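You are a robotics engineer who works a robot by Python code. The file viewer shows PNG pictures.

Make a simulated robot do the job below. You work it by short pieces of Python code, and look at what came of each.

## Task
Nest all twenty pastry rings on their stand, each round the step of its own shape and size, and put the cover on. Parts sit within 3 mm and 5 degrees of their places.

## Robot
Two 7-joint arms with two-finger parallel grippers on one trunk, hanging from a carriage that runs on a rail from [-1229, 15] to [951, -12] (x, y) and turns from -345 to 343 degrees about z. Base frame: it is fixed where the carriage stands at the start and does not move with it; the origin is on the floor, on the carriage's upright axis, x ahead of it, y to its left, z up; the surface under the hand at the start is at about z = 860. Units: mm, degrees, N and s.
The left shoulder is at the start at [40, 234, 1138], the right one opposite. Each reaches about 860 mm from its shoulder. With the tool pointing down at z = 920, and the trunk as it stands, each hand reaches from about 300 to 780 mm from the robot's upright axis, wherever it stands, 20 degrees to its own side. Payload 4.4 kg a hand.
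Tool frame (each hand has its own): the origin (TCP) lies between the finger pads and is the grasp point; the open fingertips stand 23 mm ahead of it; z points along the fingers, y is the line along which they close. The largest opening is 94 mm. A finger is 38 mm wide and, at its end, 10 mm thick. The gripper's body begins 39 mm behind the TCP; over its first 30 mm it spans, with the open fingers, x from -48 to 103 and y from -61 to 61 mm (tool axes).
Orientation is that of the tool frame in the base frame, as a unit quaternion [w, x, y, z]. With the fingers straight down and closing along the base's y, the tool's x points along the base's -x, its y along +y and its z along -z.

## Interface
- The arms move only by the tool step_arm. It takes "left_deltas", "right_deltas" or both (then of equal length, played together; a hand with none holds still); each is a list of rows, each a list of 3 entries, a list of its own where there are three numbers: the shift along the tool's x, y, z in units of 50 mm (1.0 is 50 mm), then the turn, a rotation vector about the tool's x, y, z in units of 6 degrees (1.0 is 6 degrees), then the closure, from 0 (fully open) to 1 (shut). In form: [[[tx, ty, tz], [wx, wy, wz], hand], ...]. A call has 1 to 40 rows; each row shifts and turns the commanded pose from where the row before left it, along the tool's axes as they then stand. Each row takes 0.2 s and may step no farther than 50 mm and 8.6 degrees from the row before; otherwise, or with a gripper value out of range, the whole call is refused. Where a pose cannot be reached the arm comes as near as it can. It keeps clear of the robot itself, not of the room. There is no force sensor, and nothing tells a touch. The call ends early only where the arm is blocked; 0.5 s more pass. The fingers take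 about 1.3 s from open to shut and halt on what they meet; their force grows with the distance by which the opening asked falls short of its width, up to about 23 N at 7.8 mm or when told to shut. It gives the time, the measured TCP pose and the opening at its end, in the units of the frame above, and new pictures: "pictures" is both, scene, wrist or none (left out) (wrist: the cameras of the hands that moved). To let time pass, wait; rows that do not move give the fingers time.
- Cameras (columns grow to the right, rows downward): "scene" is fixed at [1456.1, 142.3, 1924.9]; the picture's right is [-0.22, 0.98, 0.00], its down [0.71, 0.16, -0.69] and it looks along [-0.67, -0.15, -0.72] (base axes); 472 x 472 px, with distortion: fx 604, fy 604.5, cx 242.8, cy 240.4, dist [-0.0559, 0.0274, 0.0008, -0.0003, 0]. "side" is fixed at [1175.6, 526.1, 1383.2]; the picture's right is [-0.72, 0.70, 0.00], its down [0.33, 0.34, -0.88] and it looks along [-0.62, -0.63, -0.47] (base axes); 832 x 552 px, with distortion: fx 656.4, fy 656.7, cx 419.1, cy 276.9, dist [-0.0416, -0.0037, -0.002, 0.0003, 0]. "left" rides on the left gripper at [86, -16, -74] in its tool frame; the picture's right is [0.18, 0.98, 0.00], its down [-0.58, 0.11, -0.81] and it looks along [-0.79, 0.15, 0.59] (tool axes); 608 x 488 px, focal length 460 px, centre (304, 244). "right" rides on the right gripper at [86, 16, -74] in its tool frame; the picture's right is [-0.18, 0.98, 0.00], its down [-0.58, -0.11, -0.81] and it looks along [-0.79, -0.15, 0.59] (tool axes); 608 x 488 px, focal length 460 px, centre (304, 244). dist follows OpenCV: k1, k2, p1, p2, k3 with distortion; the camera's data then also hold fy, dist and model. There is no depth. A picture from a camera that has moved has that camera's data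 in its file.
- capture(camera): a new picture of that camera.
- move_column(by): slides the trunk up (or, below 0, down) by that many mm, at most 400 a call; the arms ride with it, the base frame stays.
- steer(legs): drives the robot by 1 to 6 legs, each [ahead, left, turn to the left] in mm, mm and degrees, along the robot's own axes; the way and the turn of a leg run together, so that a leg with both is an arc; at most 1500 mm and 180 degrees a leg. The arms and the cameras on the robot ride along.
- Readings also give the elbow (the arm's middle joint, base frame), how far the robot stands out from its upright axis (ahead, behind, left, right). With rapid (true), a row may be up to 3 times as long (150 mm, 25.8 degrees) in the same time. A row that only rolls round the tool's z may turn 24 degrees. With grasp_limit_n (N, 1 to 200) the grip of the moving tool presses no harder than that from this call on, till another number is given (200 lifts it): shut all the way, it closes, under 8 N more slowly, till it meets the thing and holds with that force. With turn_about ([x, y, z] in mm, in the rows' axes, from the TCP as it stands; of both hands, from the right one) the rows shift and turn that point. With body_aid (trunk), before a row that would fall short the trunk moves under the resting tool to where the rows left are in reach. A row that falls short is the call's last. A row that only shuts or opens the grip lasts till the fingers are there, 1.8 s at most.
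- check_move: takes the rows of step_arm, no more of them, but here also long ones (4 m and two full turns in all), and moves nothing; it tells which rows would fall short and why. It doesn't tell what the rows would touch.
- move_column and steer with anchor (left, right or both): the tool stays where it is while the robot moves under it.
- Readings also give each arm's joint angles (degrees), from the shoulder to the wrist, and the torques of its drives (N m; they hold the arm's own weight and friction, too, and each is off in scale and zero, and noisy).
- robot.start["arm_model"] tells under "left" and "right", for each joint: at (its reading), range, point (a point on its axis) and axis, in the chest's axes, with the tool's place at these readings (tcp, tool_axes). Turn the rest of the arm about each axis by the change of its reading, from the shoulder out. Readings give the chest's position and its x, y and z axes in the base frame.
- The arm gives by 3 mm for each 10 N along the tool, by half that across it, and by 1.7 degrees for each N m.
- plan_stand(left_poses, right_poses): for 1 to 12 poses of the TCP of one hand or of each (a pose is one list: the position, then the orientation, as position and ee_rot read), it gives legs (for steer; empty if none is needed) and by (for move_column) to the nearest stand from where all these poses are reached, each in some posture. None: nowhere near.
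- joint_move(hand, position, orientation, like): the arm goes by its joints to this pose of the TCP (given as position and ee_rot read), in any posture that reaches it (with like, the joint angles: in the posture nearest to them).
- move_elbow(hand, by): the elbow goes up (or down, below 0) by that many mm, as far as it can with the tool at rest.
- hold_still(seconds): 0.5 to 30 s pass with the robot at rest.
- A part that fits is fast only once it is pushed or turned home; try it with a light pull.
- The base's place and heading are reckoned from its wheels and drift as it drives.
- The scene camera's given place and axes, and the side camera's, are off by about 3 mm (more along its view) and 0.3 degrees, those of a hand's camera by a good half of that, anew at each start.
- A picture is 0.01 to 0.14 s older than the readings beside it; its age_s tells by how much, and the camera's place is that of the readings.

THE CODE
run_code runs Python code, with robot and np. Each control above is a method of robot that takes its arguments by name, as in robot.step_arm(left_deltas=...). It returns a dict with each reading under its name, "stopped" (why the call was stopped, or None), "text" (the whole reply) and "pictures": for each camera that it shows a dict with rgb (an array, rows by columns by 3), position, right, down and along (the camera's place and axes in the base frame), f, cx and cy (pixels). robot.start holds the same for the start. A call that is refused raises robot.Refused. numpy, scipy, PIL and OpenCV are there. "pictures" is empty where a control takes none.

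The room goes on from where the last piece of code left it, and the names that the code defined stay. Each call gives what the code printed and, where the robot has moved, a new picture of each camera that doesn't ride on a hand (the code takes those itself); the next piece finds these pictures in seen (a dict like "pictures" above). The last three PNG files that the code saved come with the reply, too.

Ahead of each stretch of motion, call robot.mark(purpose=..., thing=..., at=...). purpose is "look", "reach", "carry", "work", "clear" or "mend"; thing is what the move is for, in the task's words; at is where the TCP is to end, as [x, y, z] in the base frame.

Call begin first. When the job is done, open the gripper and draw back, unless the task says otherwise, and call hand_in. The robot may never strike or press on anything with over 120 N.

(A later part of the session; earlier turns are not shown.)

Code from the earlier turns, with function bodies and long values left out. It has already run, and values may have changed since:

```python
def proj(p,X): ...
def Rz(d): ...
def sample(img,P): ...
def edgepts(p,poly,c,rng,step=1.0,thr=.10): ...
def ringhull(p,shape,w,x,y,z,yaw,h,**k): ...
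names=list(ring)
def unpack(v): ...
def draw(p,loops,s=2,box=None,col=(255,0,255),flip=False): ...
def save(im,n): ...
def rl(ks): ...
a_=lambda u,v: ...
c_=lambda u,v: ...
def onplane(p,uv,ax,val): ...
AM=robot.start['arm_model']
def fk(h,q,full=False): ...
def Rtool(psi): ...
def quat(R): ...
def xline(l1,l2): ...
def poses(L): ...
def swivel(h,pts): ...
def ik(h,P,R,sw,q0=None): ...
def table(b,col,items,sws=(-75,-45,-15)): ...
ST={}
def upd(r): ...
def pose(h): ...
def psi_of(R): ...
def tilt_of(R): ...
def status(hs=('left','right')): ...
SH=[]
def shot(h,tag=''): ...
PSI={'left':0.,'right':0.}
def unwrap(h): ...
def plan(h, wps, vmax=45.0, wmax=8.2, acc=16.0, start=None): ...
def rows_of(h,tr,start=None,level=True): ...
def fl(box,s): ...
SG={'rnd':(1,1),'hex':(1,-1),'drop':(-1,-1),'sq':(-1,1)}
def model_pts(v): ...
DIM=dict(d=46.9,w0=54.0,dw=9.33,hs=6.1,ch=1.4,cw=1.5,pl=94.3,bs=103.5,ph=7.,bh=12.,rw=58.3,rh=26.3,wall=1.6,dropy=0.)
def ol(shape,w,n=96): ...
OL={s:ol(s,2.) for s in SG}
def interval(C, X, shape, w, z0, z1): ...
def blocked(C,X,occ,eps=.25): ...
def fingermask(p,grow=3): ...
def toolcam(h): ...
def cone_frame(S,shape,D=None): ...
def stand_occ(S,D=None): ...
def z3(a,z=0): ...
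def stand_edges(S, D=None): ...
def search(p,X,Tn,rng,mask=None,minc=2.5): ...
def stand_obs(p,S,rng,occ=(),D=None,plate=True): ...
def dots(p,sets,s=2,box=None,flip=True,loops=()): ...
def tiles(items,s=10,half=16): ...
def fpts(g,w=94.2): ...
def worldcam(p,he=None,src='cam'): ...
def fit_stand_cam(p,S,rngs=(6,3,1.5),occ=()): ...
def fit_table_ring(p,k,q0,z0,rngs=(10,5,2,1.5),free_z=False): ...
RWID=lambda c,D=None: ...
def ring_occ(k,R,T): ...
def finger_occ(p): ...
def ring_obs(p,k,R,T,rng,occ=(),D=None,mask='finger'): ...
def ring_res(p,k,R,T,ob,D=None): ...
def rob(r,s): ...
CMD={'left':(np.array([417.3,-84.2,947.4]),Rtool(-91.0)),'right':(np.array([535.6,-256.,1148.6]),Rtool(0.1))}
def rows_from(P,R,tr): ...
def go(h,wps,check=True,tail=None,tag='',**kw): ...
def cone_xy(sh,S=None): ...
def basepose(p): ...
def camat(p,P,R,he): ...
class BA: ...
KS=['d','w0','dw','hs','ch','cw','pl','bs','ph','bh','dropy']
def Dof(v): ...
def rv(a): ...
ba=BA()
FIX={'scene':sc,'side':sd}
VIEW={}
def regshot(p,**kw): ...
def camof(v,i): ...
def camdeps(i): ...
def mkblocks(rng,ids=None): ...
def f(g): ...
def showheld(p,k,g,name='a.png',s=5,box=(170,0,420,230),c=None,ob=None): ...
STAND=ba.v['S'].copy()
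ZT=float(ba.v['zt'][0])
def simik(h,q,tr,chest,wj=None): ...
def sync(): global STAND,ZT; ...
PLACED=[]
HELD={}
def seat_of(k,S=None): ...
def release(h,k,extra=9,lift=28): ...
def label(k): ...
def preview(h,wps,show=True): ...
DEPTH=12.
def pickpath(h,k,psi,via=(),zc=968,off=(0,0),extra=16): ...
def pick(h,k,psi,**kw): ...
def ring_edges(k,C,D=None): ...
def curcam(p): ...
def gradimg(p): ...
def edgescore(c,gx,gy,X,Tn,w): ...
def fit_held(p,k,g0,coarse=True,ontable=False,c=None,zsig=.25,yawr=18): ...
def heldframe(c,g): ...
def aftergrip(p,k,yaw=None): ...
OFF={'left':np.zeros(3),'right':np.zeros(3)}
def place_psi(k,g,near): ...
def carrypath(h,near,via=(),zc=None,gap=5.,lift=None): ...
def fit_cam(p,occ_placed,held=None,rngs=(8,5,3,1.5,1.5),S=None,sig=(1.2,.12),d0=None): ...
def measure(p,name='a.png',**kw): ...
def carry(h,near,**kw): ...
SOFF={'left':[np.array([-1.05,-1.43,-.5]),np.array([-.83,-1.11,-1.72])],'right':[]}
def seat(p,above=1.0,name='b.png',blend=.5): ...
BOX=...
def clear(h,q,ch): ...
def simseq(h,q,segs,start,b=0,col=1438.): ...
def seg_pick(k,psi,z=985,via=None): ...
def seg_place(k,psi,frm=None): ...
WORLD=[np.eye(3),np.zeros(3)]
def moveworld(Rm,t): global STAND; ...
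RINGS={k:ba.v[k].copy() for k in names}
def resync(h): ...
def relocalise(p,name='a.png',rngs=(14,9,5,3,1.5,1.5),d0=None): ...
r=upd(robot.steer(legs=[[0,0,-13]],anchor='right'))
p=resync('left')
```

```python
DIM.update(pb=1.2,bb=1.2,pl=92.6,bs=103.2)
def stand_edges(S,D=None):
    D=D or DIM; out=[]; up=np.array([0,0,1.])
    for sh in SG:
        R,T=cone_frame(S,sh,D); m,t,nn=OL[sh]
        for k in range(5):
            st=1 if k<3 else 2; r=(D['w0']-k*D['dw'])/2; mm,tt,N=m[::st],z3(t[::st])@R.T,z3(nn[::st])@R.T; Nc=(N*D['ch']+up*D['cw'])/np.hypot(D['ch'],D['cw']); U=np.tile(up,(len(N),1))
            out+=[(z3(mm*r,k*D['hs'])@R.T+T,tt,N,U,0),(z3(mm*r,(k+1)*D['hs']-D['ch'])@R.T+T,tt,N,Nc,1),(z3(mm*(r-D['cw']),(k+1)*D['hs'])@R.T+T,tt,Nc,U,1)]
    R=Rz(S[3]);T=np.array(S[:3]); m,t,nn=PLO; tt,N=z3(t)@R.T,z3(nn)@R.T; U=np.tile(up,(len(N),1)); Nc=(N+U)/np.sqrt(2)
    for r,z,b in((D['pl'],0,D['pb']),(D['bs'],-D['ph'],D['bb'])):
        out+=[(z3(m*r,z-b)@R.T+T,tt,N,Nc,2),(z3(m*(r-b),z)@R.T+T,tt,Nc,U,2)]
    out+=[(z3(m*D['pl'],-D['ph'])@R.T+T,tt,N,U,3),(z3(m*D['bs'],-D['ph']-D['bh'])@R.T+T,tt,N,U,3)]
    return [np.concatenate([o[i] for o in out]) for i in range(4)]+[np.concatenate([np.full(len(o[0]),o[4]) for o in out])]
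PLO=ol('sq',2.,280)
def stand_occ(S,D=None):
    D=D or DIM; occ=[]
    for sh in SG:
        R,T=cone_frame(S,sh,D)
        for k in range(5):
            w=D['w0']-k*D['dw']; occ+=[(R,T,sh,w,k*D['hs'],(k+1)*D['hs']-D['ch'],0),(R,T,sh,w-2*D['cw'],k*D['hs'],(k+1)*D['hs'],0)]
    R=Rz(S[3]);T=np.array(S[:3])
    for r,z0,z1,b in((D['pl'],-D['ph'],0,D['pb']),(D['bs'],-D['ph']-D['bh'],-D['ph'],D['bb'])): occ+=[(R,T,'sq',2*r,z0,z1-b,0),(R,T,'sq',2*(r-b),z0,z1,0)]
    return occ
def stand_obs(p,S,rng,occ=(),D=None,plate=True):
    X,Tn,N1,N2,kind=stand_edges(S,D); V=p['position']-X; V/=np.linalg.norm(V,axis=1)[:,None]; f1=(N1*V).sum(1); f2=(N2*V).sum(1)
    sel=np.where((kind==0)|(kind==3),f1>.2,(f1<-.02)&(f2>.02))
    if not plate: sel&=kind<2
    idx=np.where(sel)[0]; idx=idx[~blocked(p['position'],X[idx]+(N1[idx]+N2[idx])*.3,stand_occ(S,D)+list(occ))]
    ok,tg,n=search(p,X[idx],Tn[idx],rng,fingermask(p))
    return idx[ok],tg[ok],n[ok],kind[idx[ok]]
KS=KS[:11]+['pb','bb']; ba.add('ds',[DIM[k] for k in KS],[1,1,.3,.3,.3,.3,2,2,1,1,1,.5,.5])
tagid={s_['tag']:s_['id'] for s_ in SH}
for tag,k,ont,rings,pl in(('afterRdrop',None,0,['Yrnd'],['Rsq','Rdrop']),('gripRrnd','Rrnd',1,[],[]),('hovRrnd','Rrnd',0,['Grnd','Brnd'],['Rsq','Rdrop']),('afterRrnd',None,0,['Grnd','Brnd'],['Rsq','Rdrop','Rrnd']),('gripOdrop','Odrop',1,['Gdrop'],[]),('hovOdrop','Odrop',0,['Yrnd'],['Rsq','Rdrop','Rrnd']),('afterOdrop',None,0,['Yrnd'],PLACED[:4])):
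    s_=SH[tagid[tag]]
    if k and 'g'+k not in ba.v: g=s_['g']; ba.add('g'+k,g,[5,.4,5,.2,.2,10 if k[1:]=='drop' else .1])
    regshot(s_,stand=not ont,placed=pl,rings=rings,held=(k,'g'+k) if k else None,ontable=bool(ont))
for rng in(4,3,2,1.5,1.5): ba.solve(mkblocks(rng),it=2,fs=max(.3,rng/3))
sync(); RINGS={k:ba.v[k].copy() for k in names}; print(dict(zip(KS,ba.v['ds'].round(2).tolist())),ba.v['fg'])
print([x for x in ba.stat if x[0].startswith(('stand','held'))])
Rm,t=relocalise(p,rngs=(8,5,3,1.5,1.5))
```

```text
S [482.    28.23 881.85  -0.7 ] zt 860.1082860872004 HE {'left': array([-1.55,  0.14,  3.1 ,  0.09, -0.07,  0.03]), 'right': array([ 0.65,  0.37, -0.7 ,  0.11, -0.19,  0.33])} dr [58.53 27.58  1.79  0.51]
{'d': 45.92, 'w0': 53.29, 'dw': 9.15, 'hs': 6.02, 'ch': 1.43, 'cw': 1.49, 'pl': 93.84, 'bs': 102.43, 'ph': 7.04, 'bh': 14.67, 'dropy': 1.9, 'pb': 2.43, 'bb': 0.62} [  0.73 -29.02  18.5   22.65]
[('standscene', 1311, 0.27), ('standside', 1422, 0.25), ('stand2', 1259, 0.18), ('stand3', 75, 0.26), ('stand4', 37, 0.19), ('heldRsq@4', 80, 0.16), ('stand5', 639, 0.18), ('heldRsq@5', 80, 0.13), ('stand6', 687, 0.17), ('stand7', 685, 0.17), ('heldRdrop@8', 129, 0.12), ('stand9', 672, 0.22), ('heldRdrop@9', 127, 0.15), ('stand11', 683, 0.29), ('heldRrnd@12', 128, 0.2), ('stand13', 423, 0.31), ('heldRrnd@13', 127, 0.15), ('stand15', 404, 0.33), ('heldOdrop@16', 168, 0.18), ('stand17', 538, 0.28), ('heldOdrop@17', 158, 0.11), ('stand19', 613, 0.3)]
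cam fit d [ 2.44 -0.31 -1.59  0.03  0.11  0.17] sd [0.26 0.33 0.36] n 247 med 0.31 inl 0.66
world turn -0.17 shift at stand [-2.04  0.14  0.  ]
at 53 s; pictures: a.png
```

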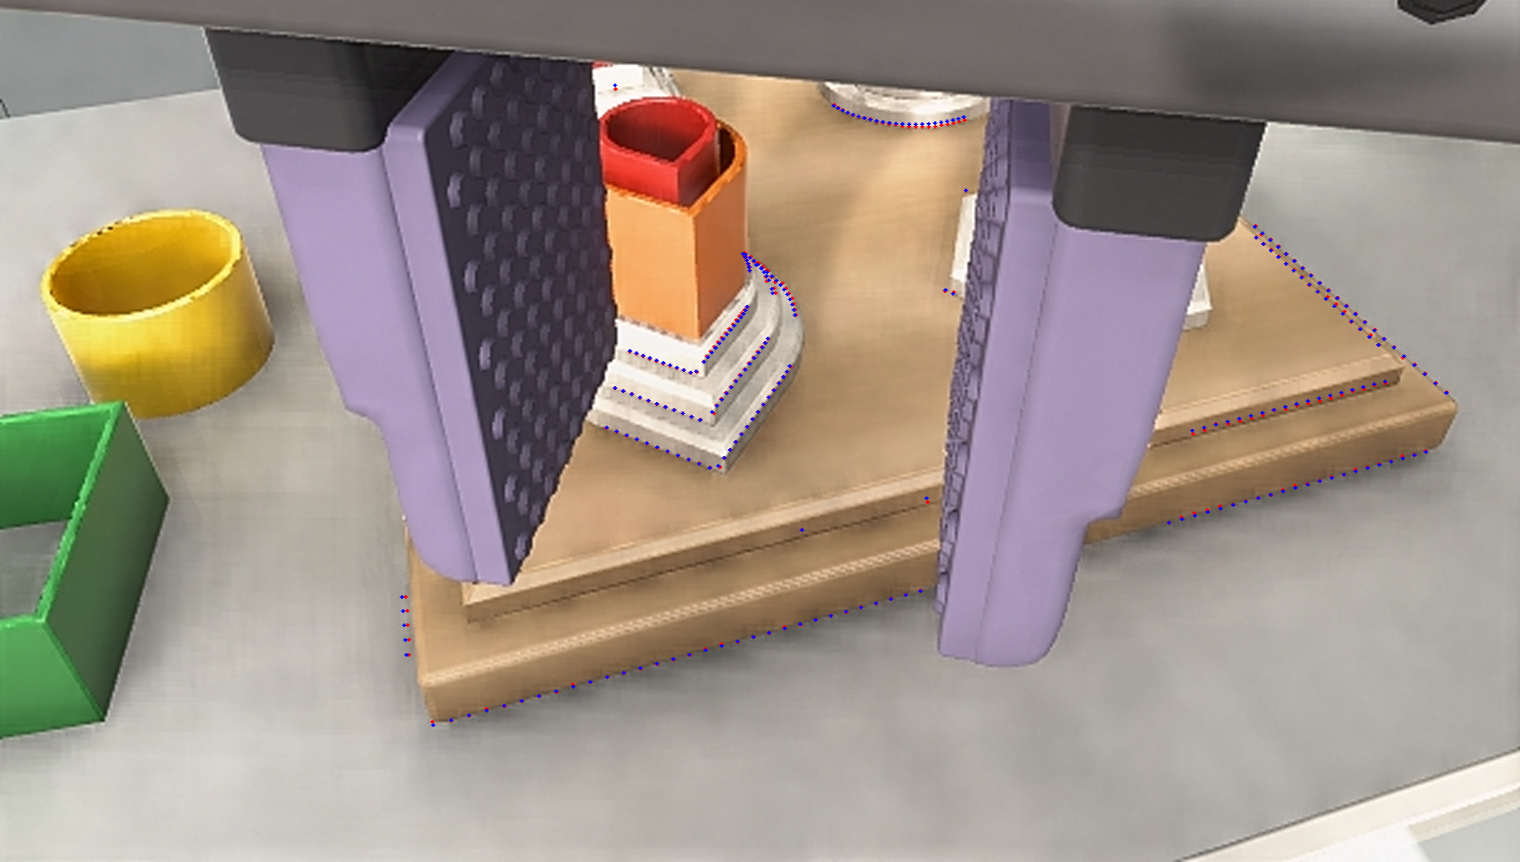

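```python
E0=stand_edges([0,0,0,0]); nb=len(PLO[0]); n0=len(E0[0])-6*nb
for i,V in VIEW.items():
    if i in FIX or not V.get('stand'): continue
    c=camof(ba.v,i); occ=[ring_occ(k,*seat_of(k,ba.v['S'])) for k in V.get('placed',[])]
    if V.get('held'): occ.append(ring_occ(V['held'][0],*heldframe(c,ba.v[V['held'][1]])))
    idx,tg,n,kind=stand_obs(c,ba.v['S'],3,occ); X=stand_edges(ba.v['S'])[0][idx]
    res=((tg-proj(c,X))*n).sum(1); out=[]
    for j,nm in enumerate(('pl_lo','pl_hi','bs_lo','bs_hi','pl_ft','bs_ft')):
        for sd_,sn in enumerate(('+y','-x','-y','+x')):
            m=(idx>=n0+j*nb+sd_*nb//4)&(idx<n0+j*nb+(sd_+1)*nb//4)
            if m.sum()>6:
                N=z3(PLO[2][(idx[m]-n0)%nb]); sens=((proj(c,X[m]+N)-proj(c,X[m]))*n[m]).sum(1); out.append(f'{nm}{sn}:{np.median(res[m]/sens):.2f}')
    print(i,SH[i]['tag'],'cones %.2f'%np.median(np.abs(res[kind<2])) if (kind<2).any() else '',' '.join(out))
save(draw(SH[2],[],8,(480,0,608,110),flip=True),'a.png'); save(draw(p,[],8,(490,40,608,190),flip=True),'b.png')
```

```text
2 stand1 cones 0.16 pl_lo-x:-0.01 pl_lo+x:-0.68 pl_hi-y:0.43 bs_lo-x:-0.05 bs_lo+x:0.11 bs_hi-y:-0.21 pl_ft+y:0.03
3 preRsq  pl_lo-y:0.12 bs_lo-y:-0.13
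4 gripRsq  pl_lo-y:0.08 bs_lo-y:-0.04
5 hovRsq cones 0.21 pl_lo-x:0.01 pl_hi-y:0.34 bs_lo-x:0.01 bs_hi-y:0.50
6 seatRsq cones 0.18 pl_lo-x:0.09 pl_hi-y:0.25 pl_hi+x:-0.13 bs_lo-x:0.04 bs_hi+x:0.17
7 afterRsq cones 0.19 pl_lo-x:0.05 pl_hi-y:0.46 bs_lo-x:-0.02 bs_hi-y:-0.11
9 hovRdrop cones 0.39 pl_lo-x:-0.02 pl_hi+y:-0.00 pl_hi+x:0.13 bs_lo-x:0.03 bs_hi+y:0.22 bs_hi+x:-0.02
11 afterRdrop cones 0.43 pl_lo-x:-0.05 pl_hi+y:-0.22 bs_lo-x:0.08 bs_hi+y:-1.17
13 hovRrnd cones 0.33 pl_lo+y:-0.69 pl_lo+x:-0.07 bs_lo+y:-0.10 bs_lo+x:0.13
15 afterRrnd cones 0.36 pl_lo+y:-0.62 pl_lo+x:-0.24 bs_lo+y:-0.45 bs_lo+x:0.13
17 hovOdrop cones 0.50 pl_lo-x:0.02 pl_lo+x:-0.24 pl_hi+y:0.56 bs_lo-x:-0.07 bs_lo+x:0.05 bs_hi+y:-0.28
19 afterOdrop cones 0.45 pl_lo-x:0.04 pl_lo+x:-0.22 pl_hi+y:0.02 bs_lo-x:-0.08 bs_lo+x:0.01 bs_hi+y:-0.40
at 53 s; pictures: a.png, b.png
```

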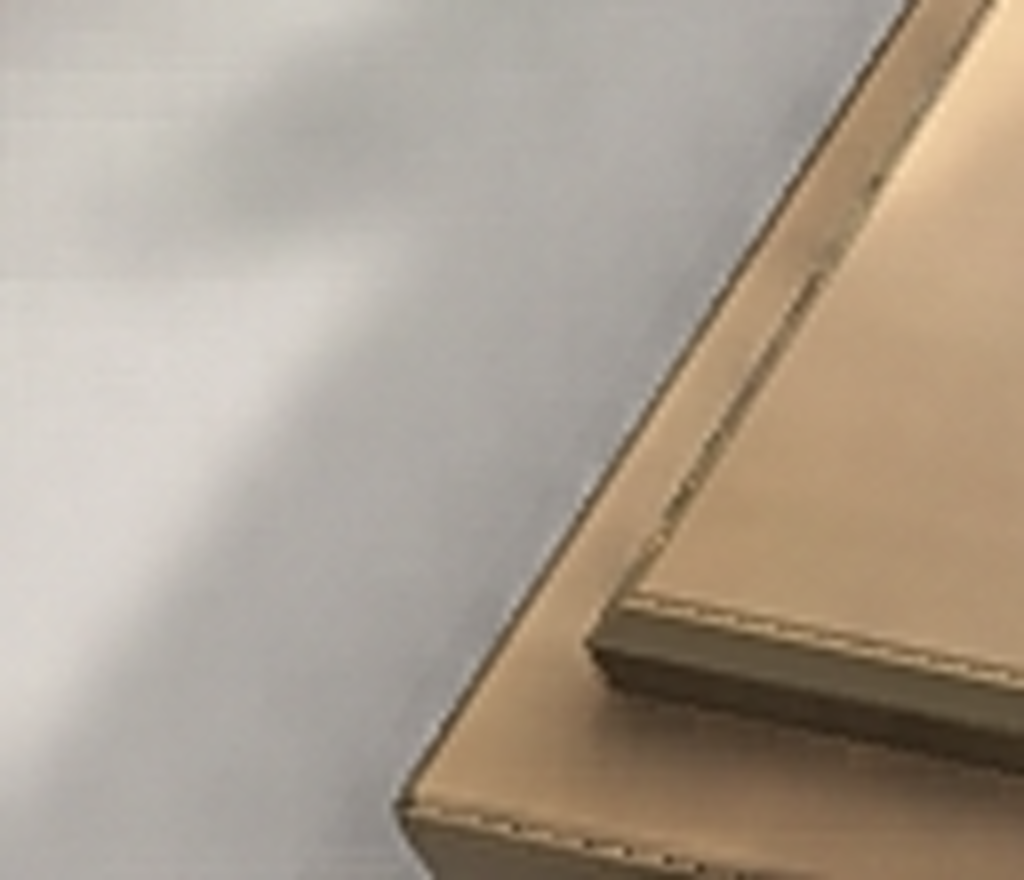

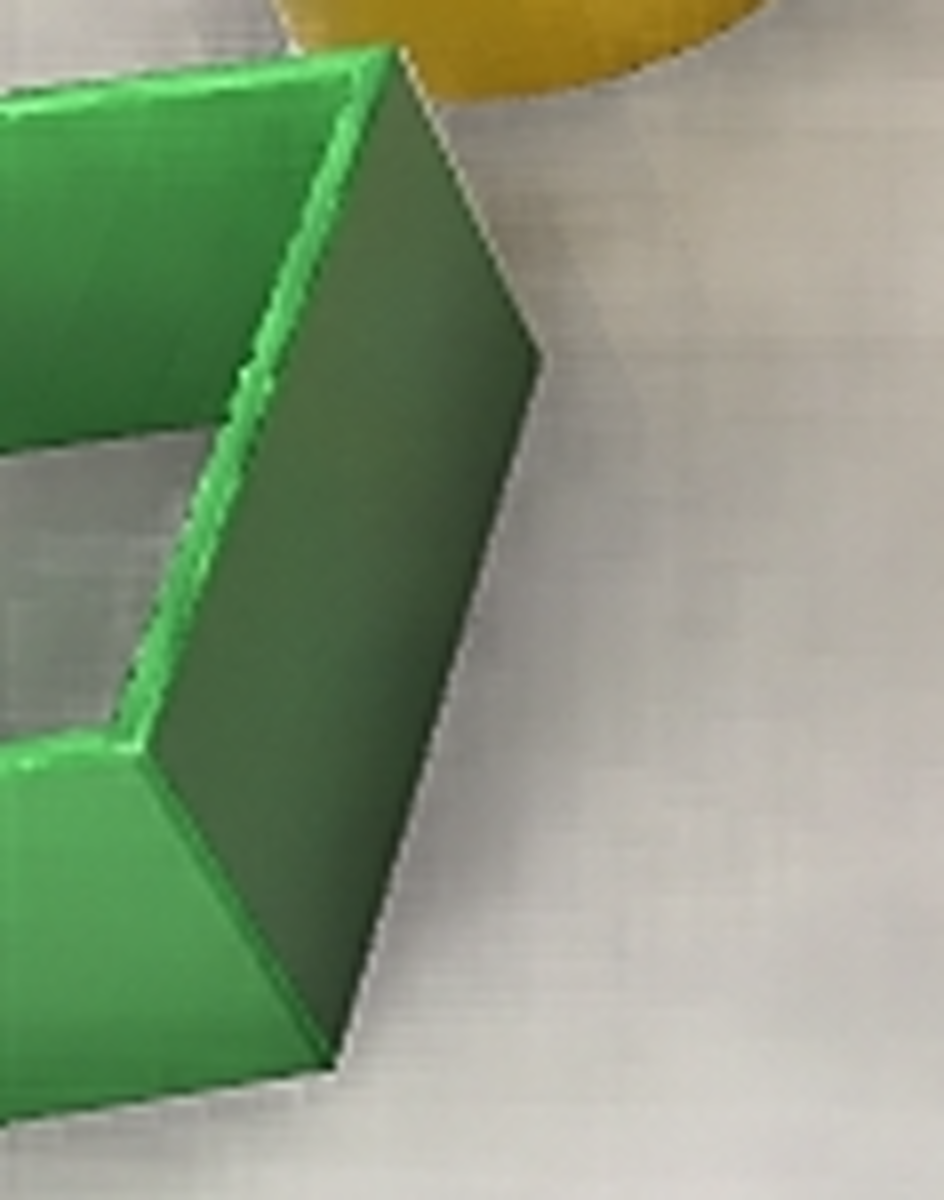

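```python
moveworld(np.eye(3),np.array([-1.5,.2,0]))
def chest():
    x,y,a=ST['robot x, y, heading']; return np.array([ST['chest position'][0],ST['chest position'][1],ST['chest position'][2]]),np.degrees(np.arctan2(ST['chest axes'][0][1],ST['chest axes'][0][0]))
def simw(h,q,tr,ch,a):
    t=tr.copy(); t[:,:3]=(tr[:,:3]-ch)@Rz(a); t[:,3]-=a; o=simik(h,q,t,np.zeros(3)); o[:,7:10]=o[:,7:10]@Rz(a).T+ch; return o
def clearw(h,q,ch,a):
    pts=fk(h,q,True)[2]@Rz(a).T+ch; t=np.linspace(0,1,6)[:,None]
    Sg=np.r_[pts[1]+(pts[3]-pts[1])*t,pts[3]+(pts[5]-pts[3])*t]; r=np.r_[[65]*5,80,80,[55]*4,62]
    return {n:float((np.linalg.norm(np.maximum(np.maximum(np.array(a_)-Sg,Sg-np.array(b)),0),axis=1)-r).min()) for n,(a_,b) in BOX.items()}
def simseq(h,q,segs,start,ch,a):
    rg=np.array(AM[h]['range']); worst=1e9
    for name,wps in segs:
        tr=plan(h,wps,start=start); o=simw(h,q,tr,ch,a); q=o[-1,:7]; start=(tr[-1,:3],tr[-1,3])
        m=np.minimum(o[:,:7]-rg[:,0],rg[:,1]-o[:,:7]).min(0); cl=[clearw(h,x[:7],ch,a) for x in o]
        cm={n:round(min(c[n] for c in cl)) for n in BOX}; nm=min(cm,key=cm.get); worst=min(worst,cm[nm])
        print(f'  {name:8s} n={len(tr):2d} margin j{m.argmin()+1}:{m.min():.0f} clear {nm} {cm[nm]} elbow',o[-1,7:10].round(),'sw %.0f'%o[-1,10],'ikerr %.1f'%o[:,11].max())
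    return q,start,worst
def preview(h,wps):
    w=simseq(h,ST[h+'_joint angles'],[('preview',wps)],(CMD[h][0],PSI[h]),*chest())[2]
    if w<8: raise RuntimeError('too near the window')
def pickpath(h,k,psi,via=(),off=(0,0),extra=16,up=45):
    x,y=RINGS[k][:2]+off; z=ZT+DIM['rh']-DEPTH+22.8-OFF[h][2]; w=min(94.3,RWID(k[0])+extra)
    return [dict(w=w,**v_) for v_ in via]+[dict(p=[x,y,z+up],psi=psi,w=w,r=25),dict(p=[x,y,z],v=18)]
def aftergrip(p,k,yaw=None):
    h=p['hand']; rel={'sq':0,'hex':30,'rnd':0}.get(k[1:],(RINGS[k][2] if yaw is None else yaw)-PSI[h])
    g,ob,c=fit_held(p,k,[0,0,39,0,0,rel],ontable=True); HELD[h]=(k,g); p['g']=g
    wpx=int(RWID(k[0])*2.6+45); showheld(p,k,g,'a.png',s=max(2.5,round(450/wpx)),box=(max(0,305-wpx),0,min(608,305+wpx),280),c=c,ob=ob); return g
print(RINGS['Rhex'],RINGS['Ohex'])
p=pick('left','Rhex',22,via=[dict(p=[270,-215,980],psi=35,r=40)],up=55,extra=18); g=aftergrip(p,'Rhex')
```

```text
[ 177.34 -275.94   -8.23] [ 245.49 -191.75   24.47]
  preview  n=12 margin j2:4 clear sill 66 elbow [ 170.   47. 1114.] sw -72 ikerr 0.0
Traceback (most recent call last):
  File "code42", line 30, in <module>
    p=pick('left','Rhex',22,via=[dict(p=[270,-215,980],psi=35,r=40)],up=55,extra=18); g=aftergrip(p,'Rhex')
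  File "code27", line 36, in pick
    p=go(h,wps,tail=0,grasp_limit_n=12,tag='grip'+k); p['placed']=list(PLACED); return p
  File "code21", line 16, in go
    if 'every row is in reach' not in c: raise RuntimeError('CHECK '+c)
                                         ^^^^^^^^^^^^^^^^^^^^^^^^^^^^^^
RuntimeError: CHECK left hand would fall short: row 11, 12 (row 11: the arm would meet the robot's body; short by 9.0 mm and 0.0 degrees; the last pose is in reach with the trunk moved by -50.0 mm; with body_aid the robot looks for a place from which the rows are in reach)
at 53 s; pictures: scene, side
```

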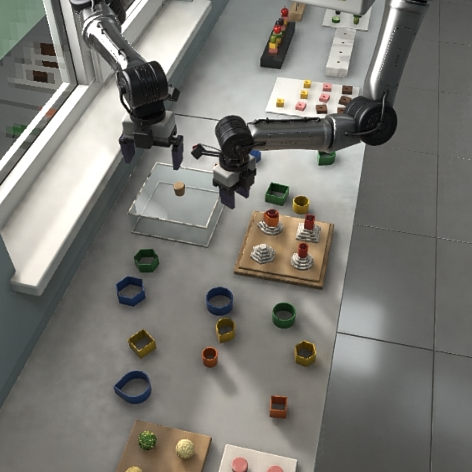

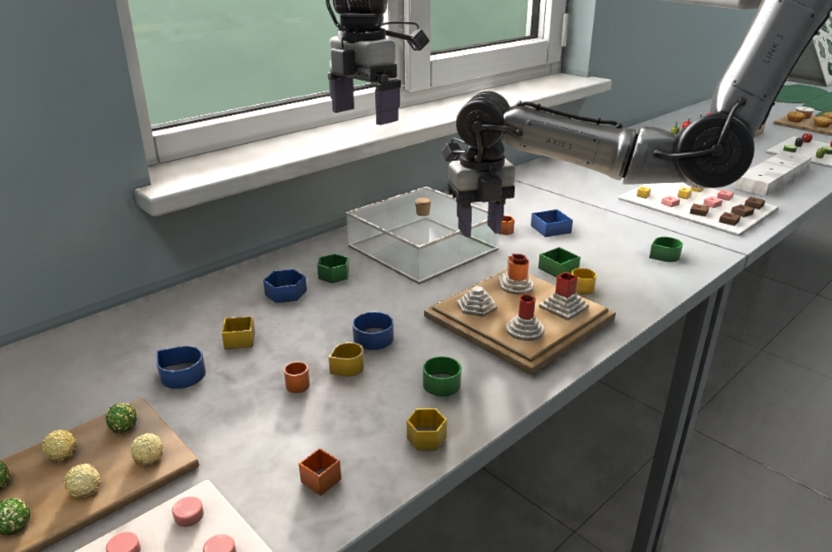

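```python
for psi,vp in((-38,0),(-98,-50)):
    wps=pickpath('left','Rhex',psi,via=[dict(p=[270,-215,980],psi=vp,r=40)],up=55,extra=18); preview('left',wps)
    tr=plan('left',wps,start=(CMD['left'][0],PSI['left'])); print(psi,robot.check_move(left_deltas=rows_from(*CMD['left'],tr))['text'])
```

```text
preview  n=17 margin j2:5 clear sill 66 elbow [ 216.   41. 1132.] sw -54 ikerr 0.0
-38 left hand would fall short: row 16, 17 (row 16: the arm would meet the robot's body; short by 8.0 mm and 0.0 degrees; the last pose is in reach with the trunk moved by -50.0 mm; with body_aid the robot looks for a place from which the rows are in reach)
  preview  n=24 margin j2:4 clear sill 66 elbow [ 249.   28. 1156.] sw -38 ikerr 0.0
-98 left hand would fall short: row 23, 24 (row 23: the arm would meet the robot's body; short by 9.0 mm and 0.0 degrees; the last pose is in reach with the trunk moved by -50.0 mm; with body_aid the robot looks for a place from which the rows are in reach)
at 53 s; pictures: scene, side
```

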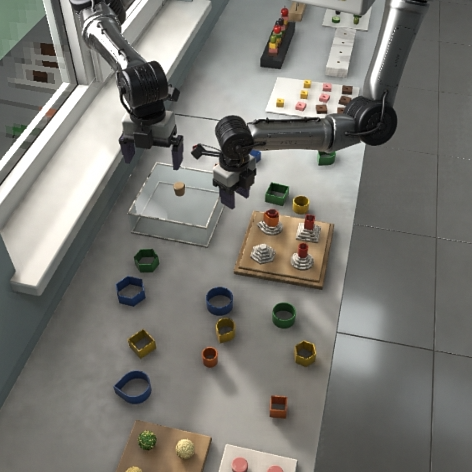

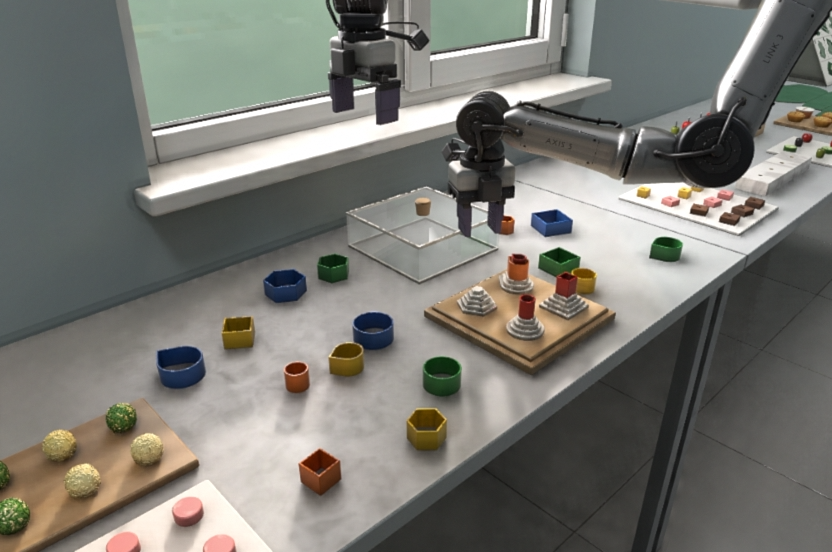

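```python
robot.mark(purpose='reach',thing=label('Rhex'),at=[177,-276,899])
r=upd(robot.move_column(by=-55,anchor='both')); print(r['stopped']); resync('left'); resync('right')
for psi,vp in((22,35),(-38,0)):
    wps=pickpath('left','Rhex',psi,via=[dict(p=[270,-215,975],psi=vp,r=40)],up=55,extra=18); preview('left',wps)
    tr=plan('left',wps,start=(CMD['left'][0],PSI['left'])); txt=robot.check_move(left_deltas=rows_from(*CMD['left'],tr))['text']; print(psi,txt)
    if 'every row is in reach' in txt:
        p=pick('left','Rhex',psi,via=[dict(p=[270,-215,975],psi=vp,r=40)],up=55,extra=18); g=aftergrip(p,'Rhex'); break
```

```text
None
left sync [ 422.5  -109.63  967.  ] psi 61.15 tilt [-0.38 -0.12] elb [271.2, 171.5, 1057.5]
right sync [ 536.24 -254.17 1150.07] psi 0.29 tilt [0.2 0.1] elb [278.7, -455.9, 1295.2]
  preview  n=12 margin j2:5 clear sill 66 elbow [ 183.   51. 1061.] sw -71 ikerr 0.0
22 every row is in reach
  preview  n=12 margin j2:5 clear sill 66 elbow [ 183.   51. 1061.] sw -71 ikerr 0.0
left 13 rows -> cmd [ 177.34 -275.94  898.49   22.  ] read [-0.64 -0.56  3.11] cam [-1.08 -0.82  1.55] dpsi 0.00 tilt [-0.22 -0.08] w 21.7 
    elb [264.9, 37.1, 1106.2] q [ 38 -17 -98  74  40 -86 132] chest 1383.5 t 59.8
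held Rhex [-2.63  0.04 40.63  0.02 -0.13 30.04] n 103 med by kind [(0, 31, 0.05), (1, 30, 0.52), (2, 32, 0.34), (4, 10, 0.35)]
at 60 s; pictures: scene, side, a.png
```

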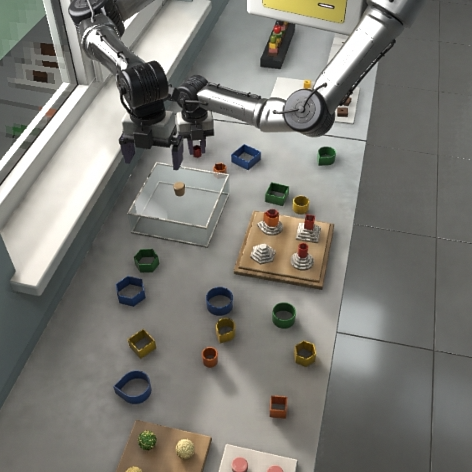

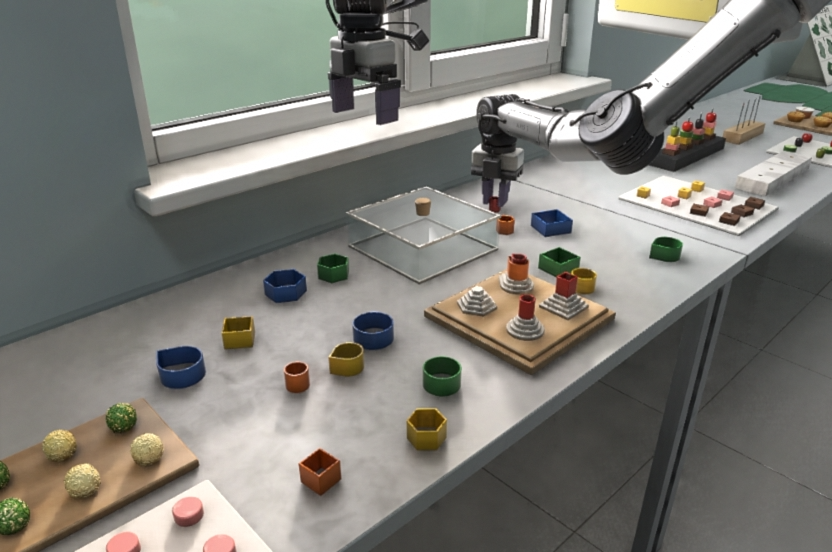

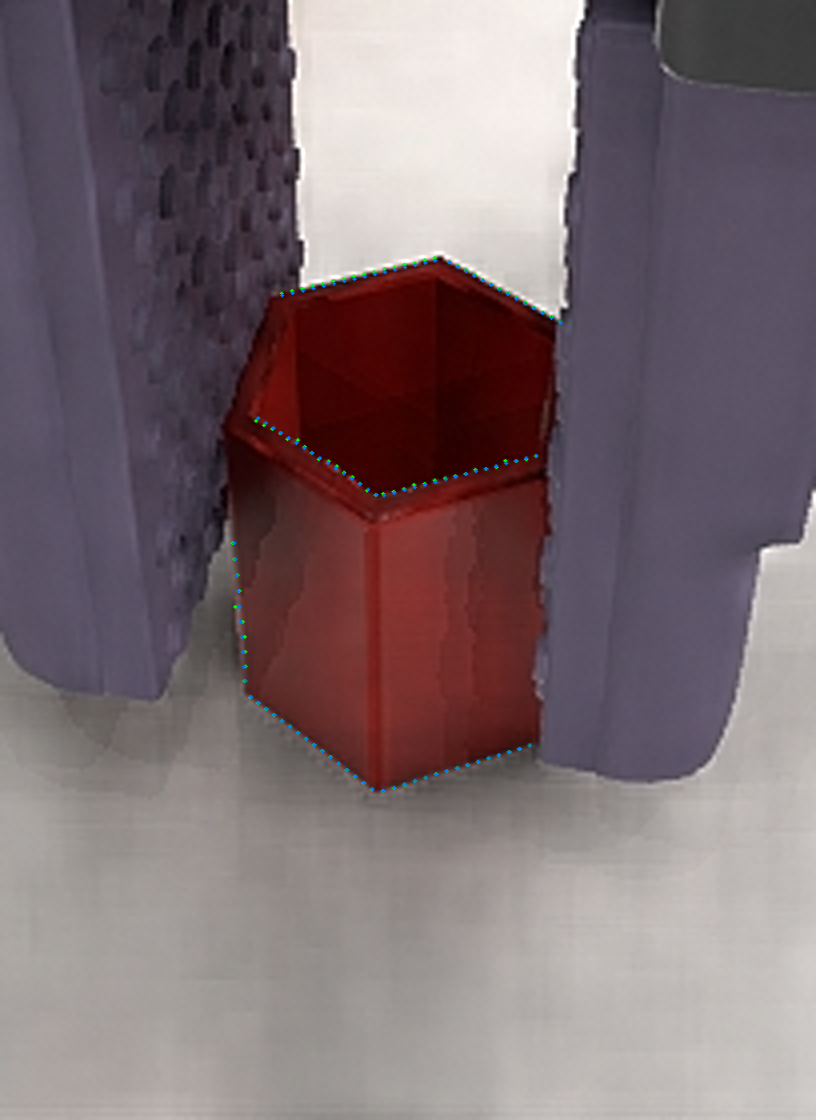

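```python
p=carry('left',0,via=[dict(p=[330,-125,987],psi=12,r=80)])
```

```text
preview  n=17 margin j2:6 clear sill 69 elbow [ 414.  279. 1200.] sw -12 ikerr 0.0
left 17 rows -> cmd [523.23 -18.05 957.56  -0.73] read [-0.43 -0.45 -0.46] cam [ 1.49 -0.59 -1.08] dpsi 0.18 tilt [-0.41 -0.  ] w 21.7 
    elb [414.0, 280.3, 1198.2] q [ 58  25 -86  85  62 -79  74] chest 1382.0 t 63.6
cam fit d [-1.13  0.37 -0.9  -0.06 -0.07 -0.04] sd [0.1  0.09 0.12] n 409 med 0.22 inl 0.83
held Rhex [-2.6   0.05 40.55  0.   -0.15 29.91] n 101 med by kind [(0, 31, 0.1), (1, 30, 0.23), (2, 31, 0.22), (4, 9, 0.41)]
g change [ 0.03  0.01 -0.08 -0.02 -0.02 -0.13]  seat-foot [ 0.93  0.14 -9.41] dyaw 0.00 ring tilt [0.28 0.  ] true-cmd [-0.6  -0.15 -1.67]
at 64 s; pictures: scene, side, a.png
```

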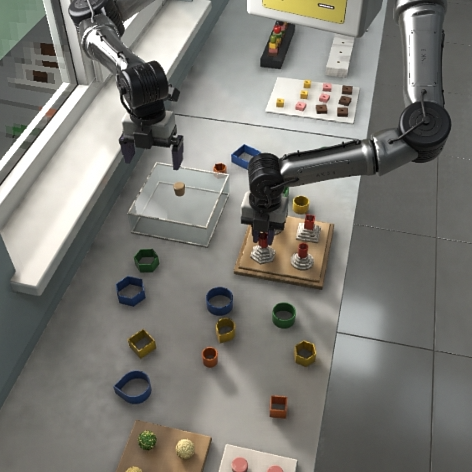

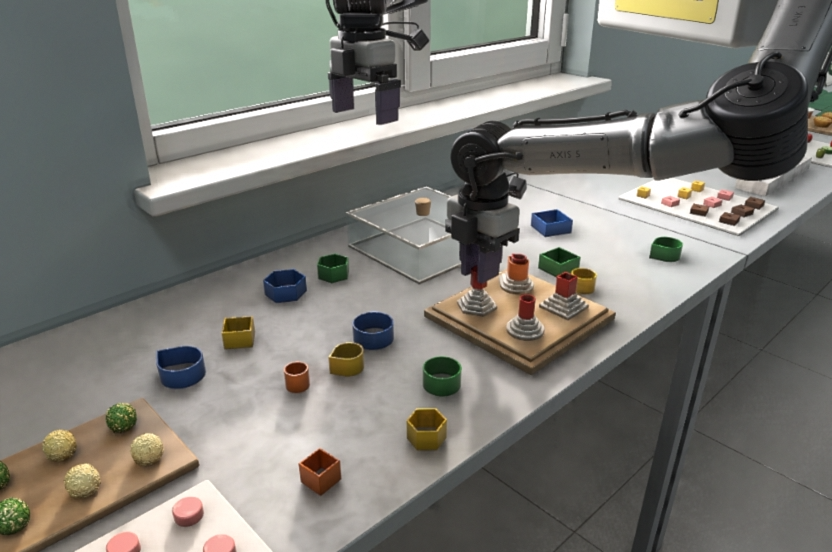

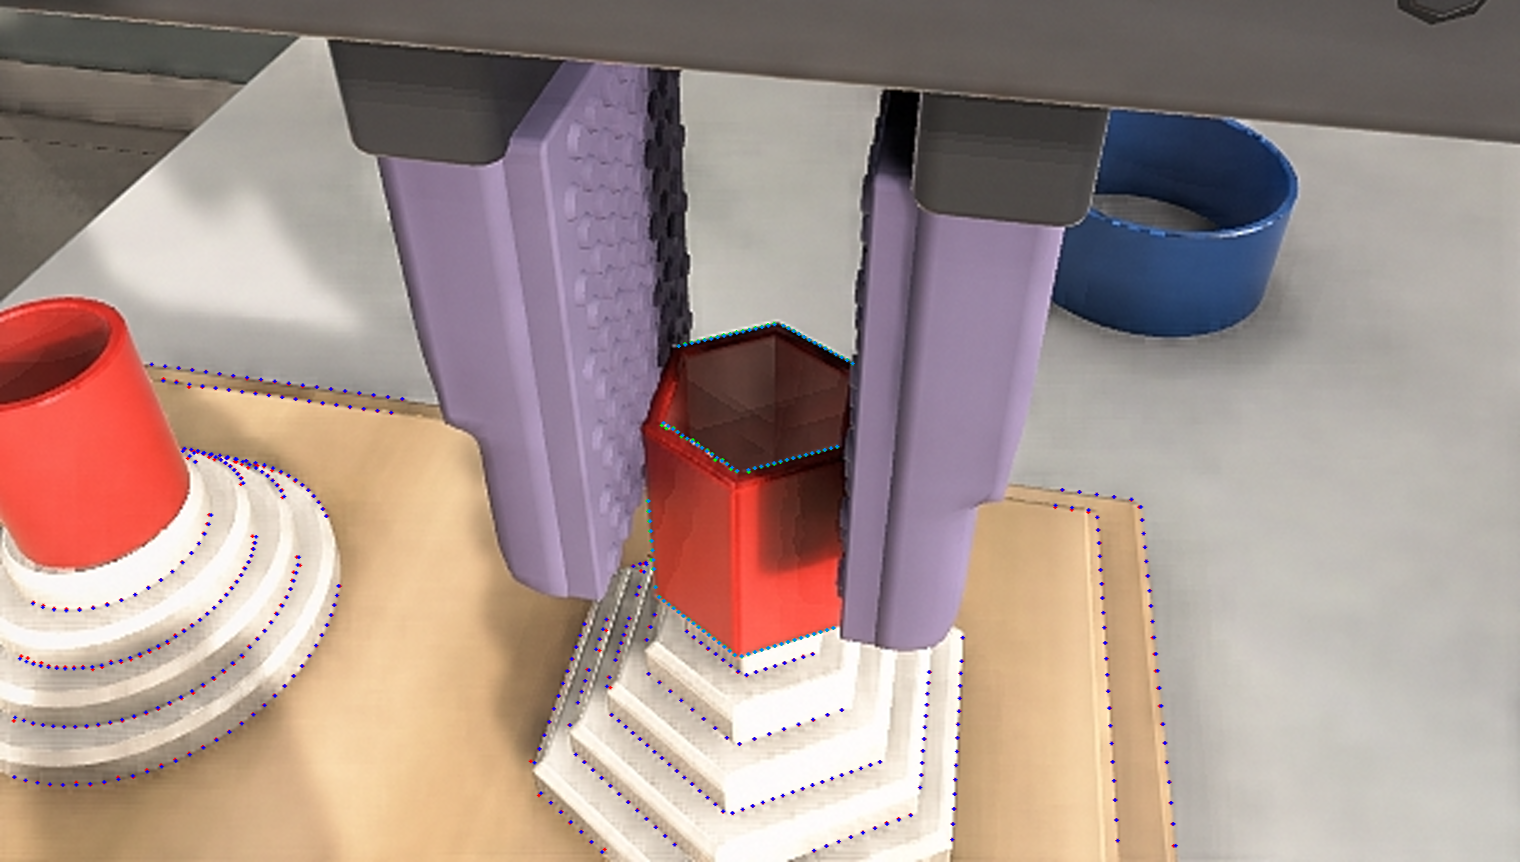

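```python
def ok(q):
    g0=HELD[q['hand']][1]; good=abs(q['g'][2]-g0[2])<.8 and abs(q['g'][0]-g0[0])<1.6 and -2.3<q['d'][2]<1.0 and np.hypot(*q['d'][:2])<1.5 and abs(q['dy'])<2.5
    if not good: raise RuntimeError('not seated as expected')
q=seat(p); ok(q); release('left','Rhex')
p=pick('left','Ohex',-5.5,via=[dict(p=[470,-50,978],r=30),dict(p=[275,-175,975],psi=-5.5,r=30)],up=50,extra=18); g=aftergrip(p,'Ohex')
```

```text
left 2 rows -> cmd [524.16 -17.91 949.15  -0.73] read [ 0.54  0.21 -0.55] cam [ 1.16 -0.09 -1.16] dpsi 0.20 tilt [-0.4 -0. ] w 21.7 
    elb [412.7, 278.5, 1193.1] q [ 58  24 -86  84  62 -78  73] chest 1382.0 t 64.4
cam fit d [-1.14  0.6  -0.29 -0.03 -0.02 -0.05] sd [0.11 0.08 0.11] n 345 med 0.20 inl 0.81
held Rhex [-2.65  0.09 40.56  0.03 -0.14 29.79] n 102 med by kind [(0, 31, 0.1), (1, 30, 0.21), (2, 32, 0.27), (4, 9, 0.36)]
g change [-0.02  0.05 -0.07  0.01 -0.02 -0.25]  seat-foot [-0.45 -0.79 -1.51] dyaw 0.11 ring tilt [0.16 0.06] true-cmd [-0.29  0.66 -1.15]
released Rhex w 30.6 t 66.0
  preview  n=14 margin j2:21 clear sill 149 elbow [ 334.  119. 1114.] sw -30 ikerr 0.0
left 15 rows -> cmd [ 245.49 -191.75  899.64   -5.5 ] read [-1.59 -1.15  1.96] cam [-2.58  0.36  1.21] dpsi 0.32 tilt [-0.37  0.11] w 30.9 
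    elb [329.6, 118.4, 1114.4] q [ 44  -2 -98  89  45 -85 104] chest 1382.6 t 70.5
held Ohex [-3.41 -0.01 41.02 -0.02 -0.26 30.2 ] n 121 med by kind [(0, 32, 0.07), (1, 32, 0.77), (2, 31, 0.27), (3, 16, 0.04), (4, 10, 0.64)]
at 71 s; pictures: scene, side, b.png, a.png
```

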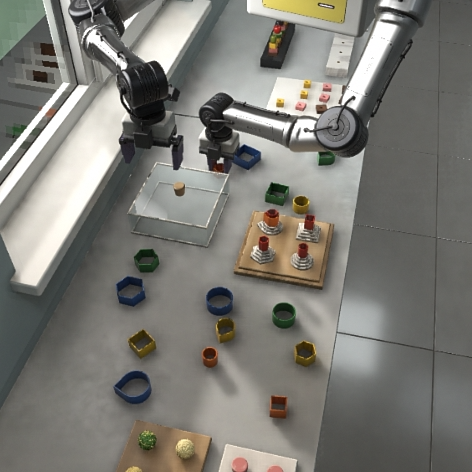

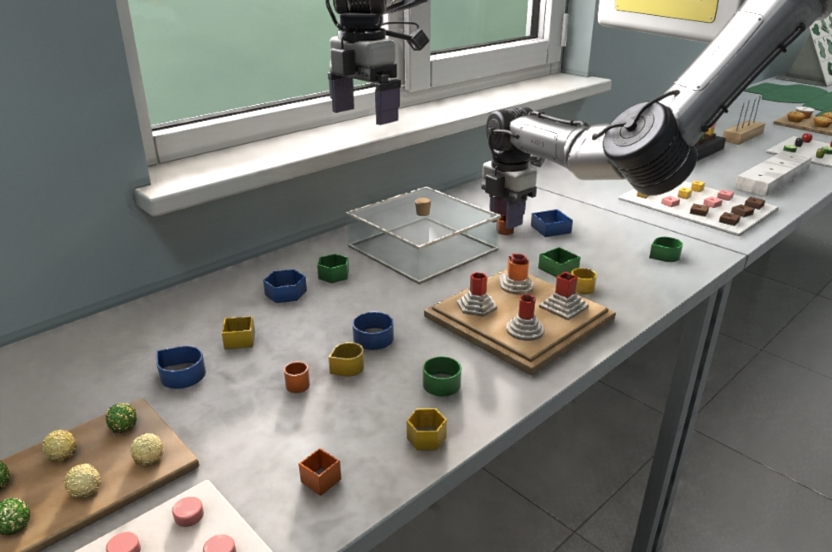

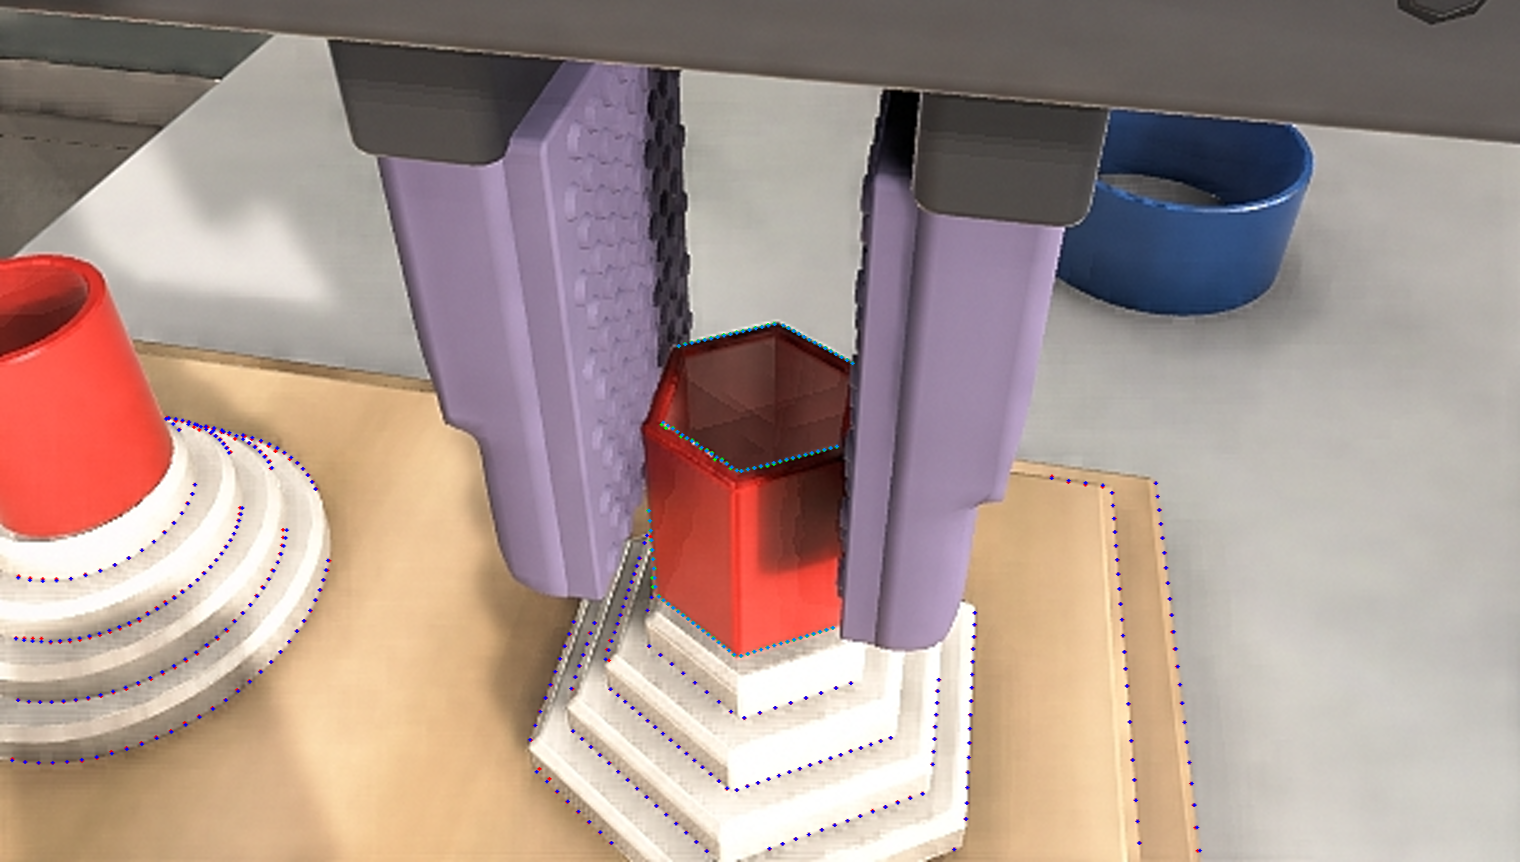

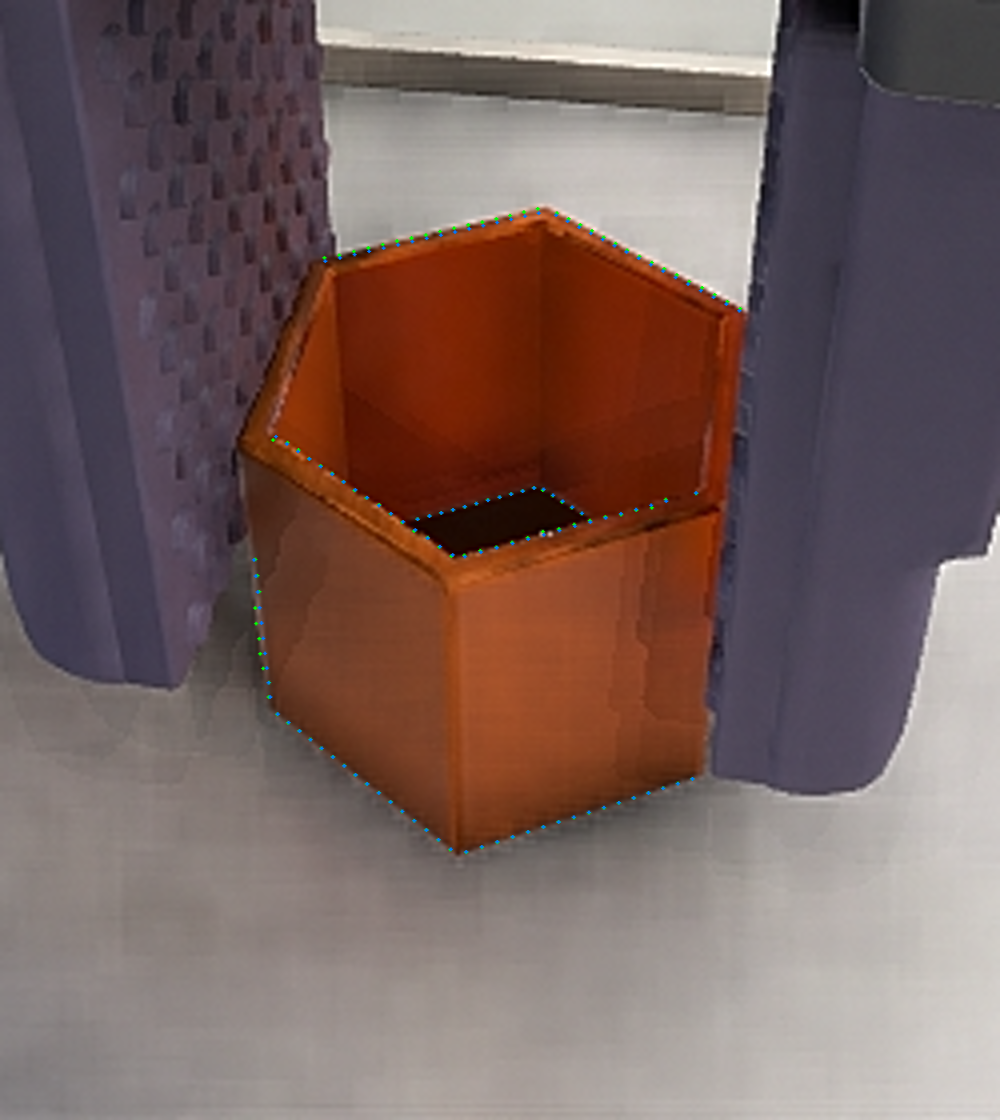

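```python
def aftergrip(p,k,yaw=None):
    h=p['hand']; rel={'sq':0,'hex':30,'rnd':0}.get(k[1:],(RINGS[k][2] if yaw is None else yaw)-PSI[h])
    g,ob,c=fit_held(p,k,[0,0,39,0,0,rel],ontable=True,zsig=.6); HELD[h]=(k,g); p['g']=g
    print('   foot z by readings',heldframe(c,g)[1][2].round(2))
    wpx=int(RWID(k[0])*2.6+45); showheld(p,k,g,'a.png',s=max(2.5,round(400/wpx)),box=(max(0,305-wpx),0,min(608,305+wpx),280),c=c,ob=ob); return g
g=aftergrip(p,'Ohex')
p=carry('left',0)
```

```text
held Ohex [-3.21 -0.06 40.72 -0.04 -0.25 30.19] n 121 med by kind [(0, 32, 0.07), (1, 32, 0.39), (2, 31, 0.21), (3, 16, 0.17), (4, 10, 0.65)]
   foot z by readings 860.49
  preview  n=13 margin j2:21 clear sill 150 elbow [ 416.  284. 1206.] sw -13 ikerr 0.0
left 13 rows -> cmd [522.94 -18.6  980.36  -0.89] read [-1.84  0.3  -1.66] cam [-1.91 -1.46 -0.54] dpsi 0.19 tilt [-0.28 -0.24] w 30.8 
    elb [414.2, 282.1, 1204.2] q [ 59  26 -84  88  63 -81  75] chest 1383.0 t 73.6
cam fit d [-1.    0.71 -0.54 -0.02 -0.04 -0.01] sd [0.14 0.13 0.13] n 414 med 0.23 inl 0.78
held Ohex [-3.   -0.01 40.59 -0.05 -0.27 30.36] n 121 med by kind [(0, 31, 0.16), (1, 32, 0.47), (2, 32, 0.13), (3, 16, 0.21), (4, 10, 0.31)]
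g change [ 0.21  0.04 -0.13 -0.01 -0.01  0.17]  seat-foot [  2.98   0.65 -38.22] dyaw -0.36 ring tilt [0.   0.31] true-cmd [-2.87  0.13 -1.64]
at 74 s; pictures: scene, side, a.png
```

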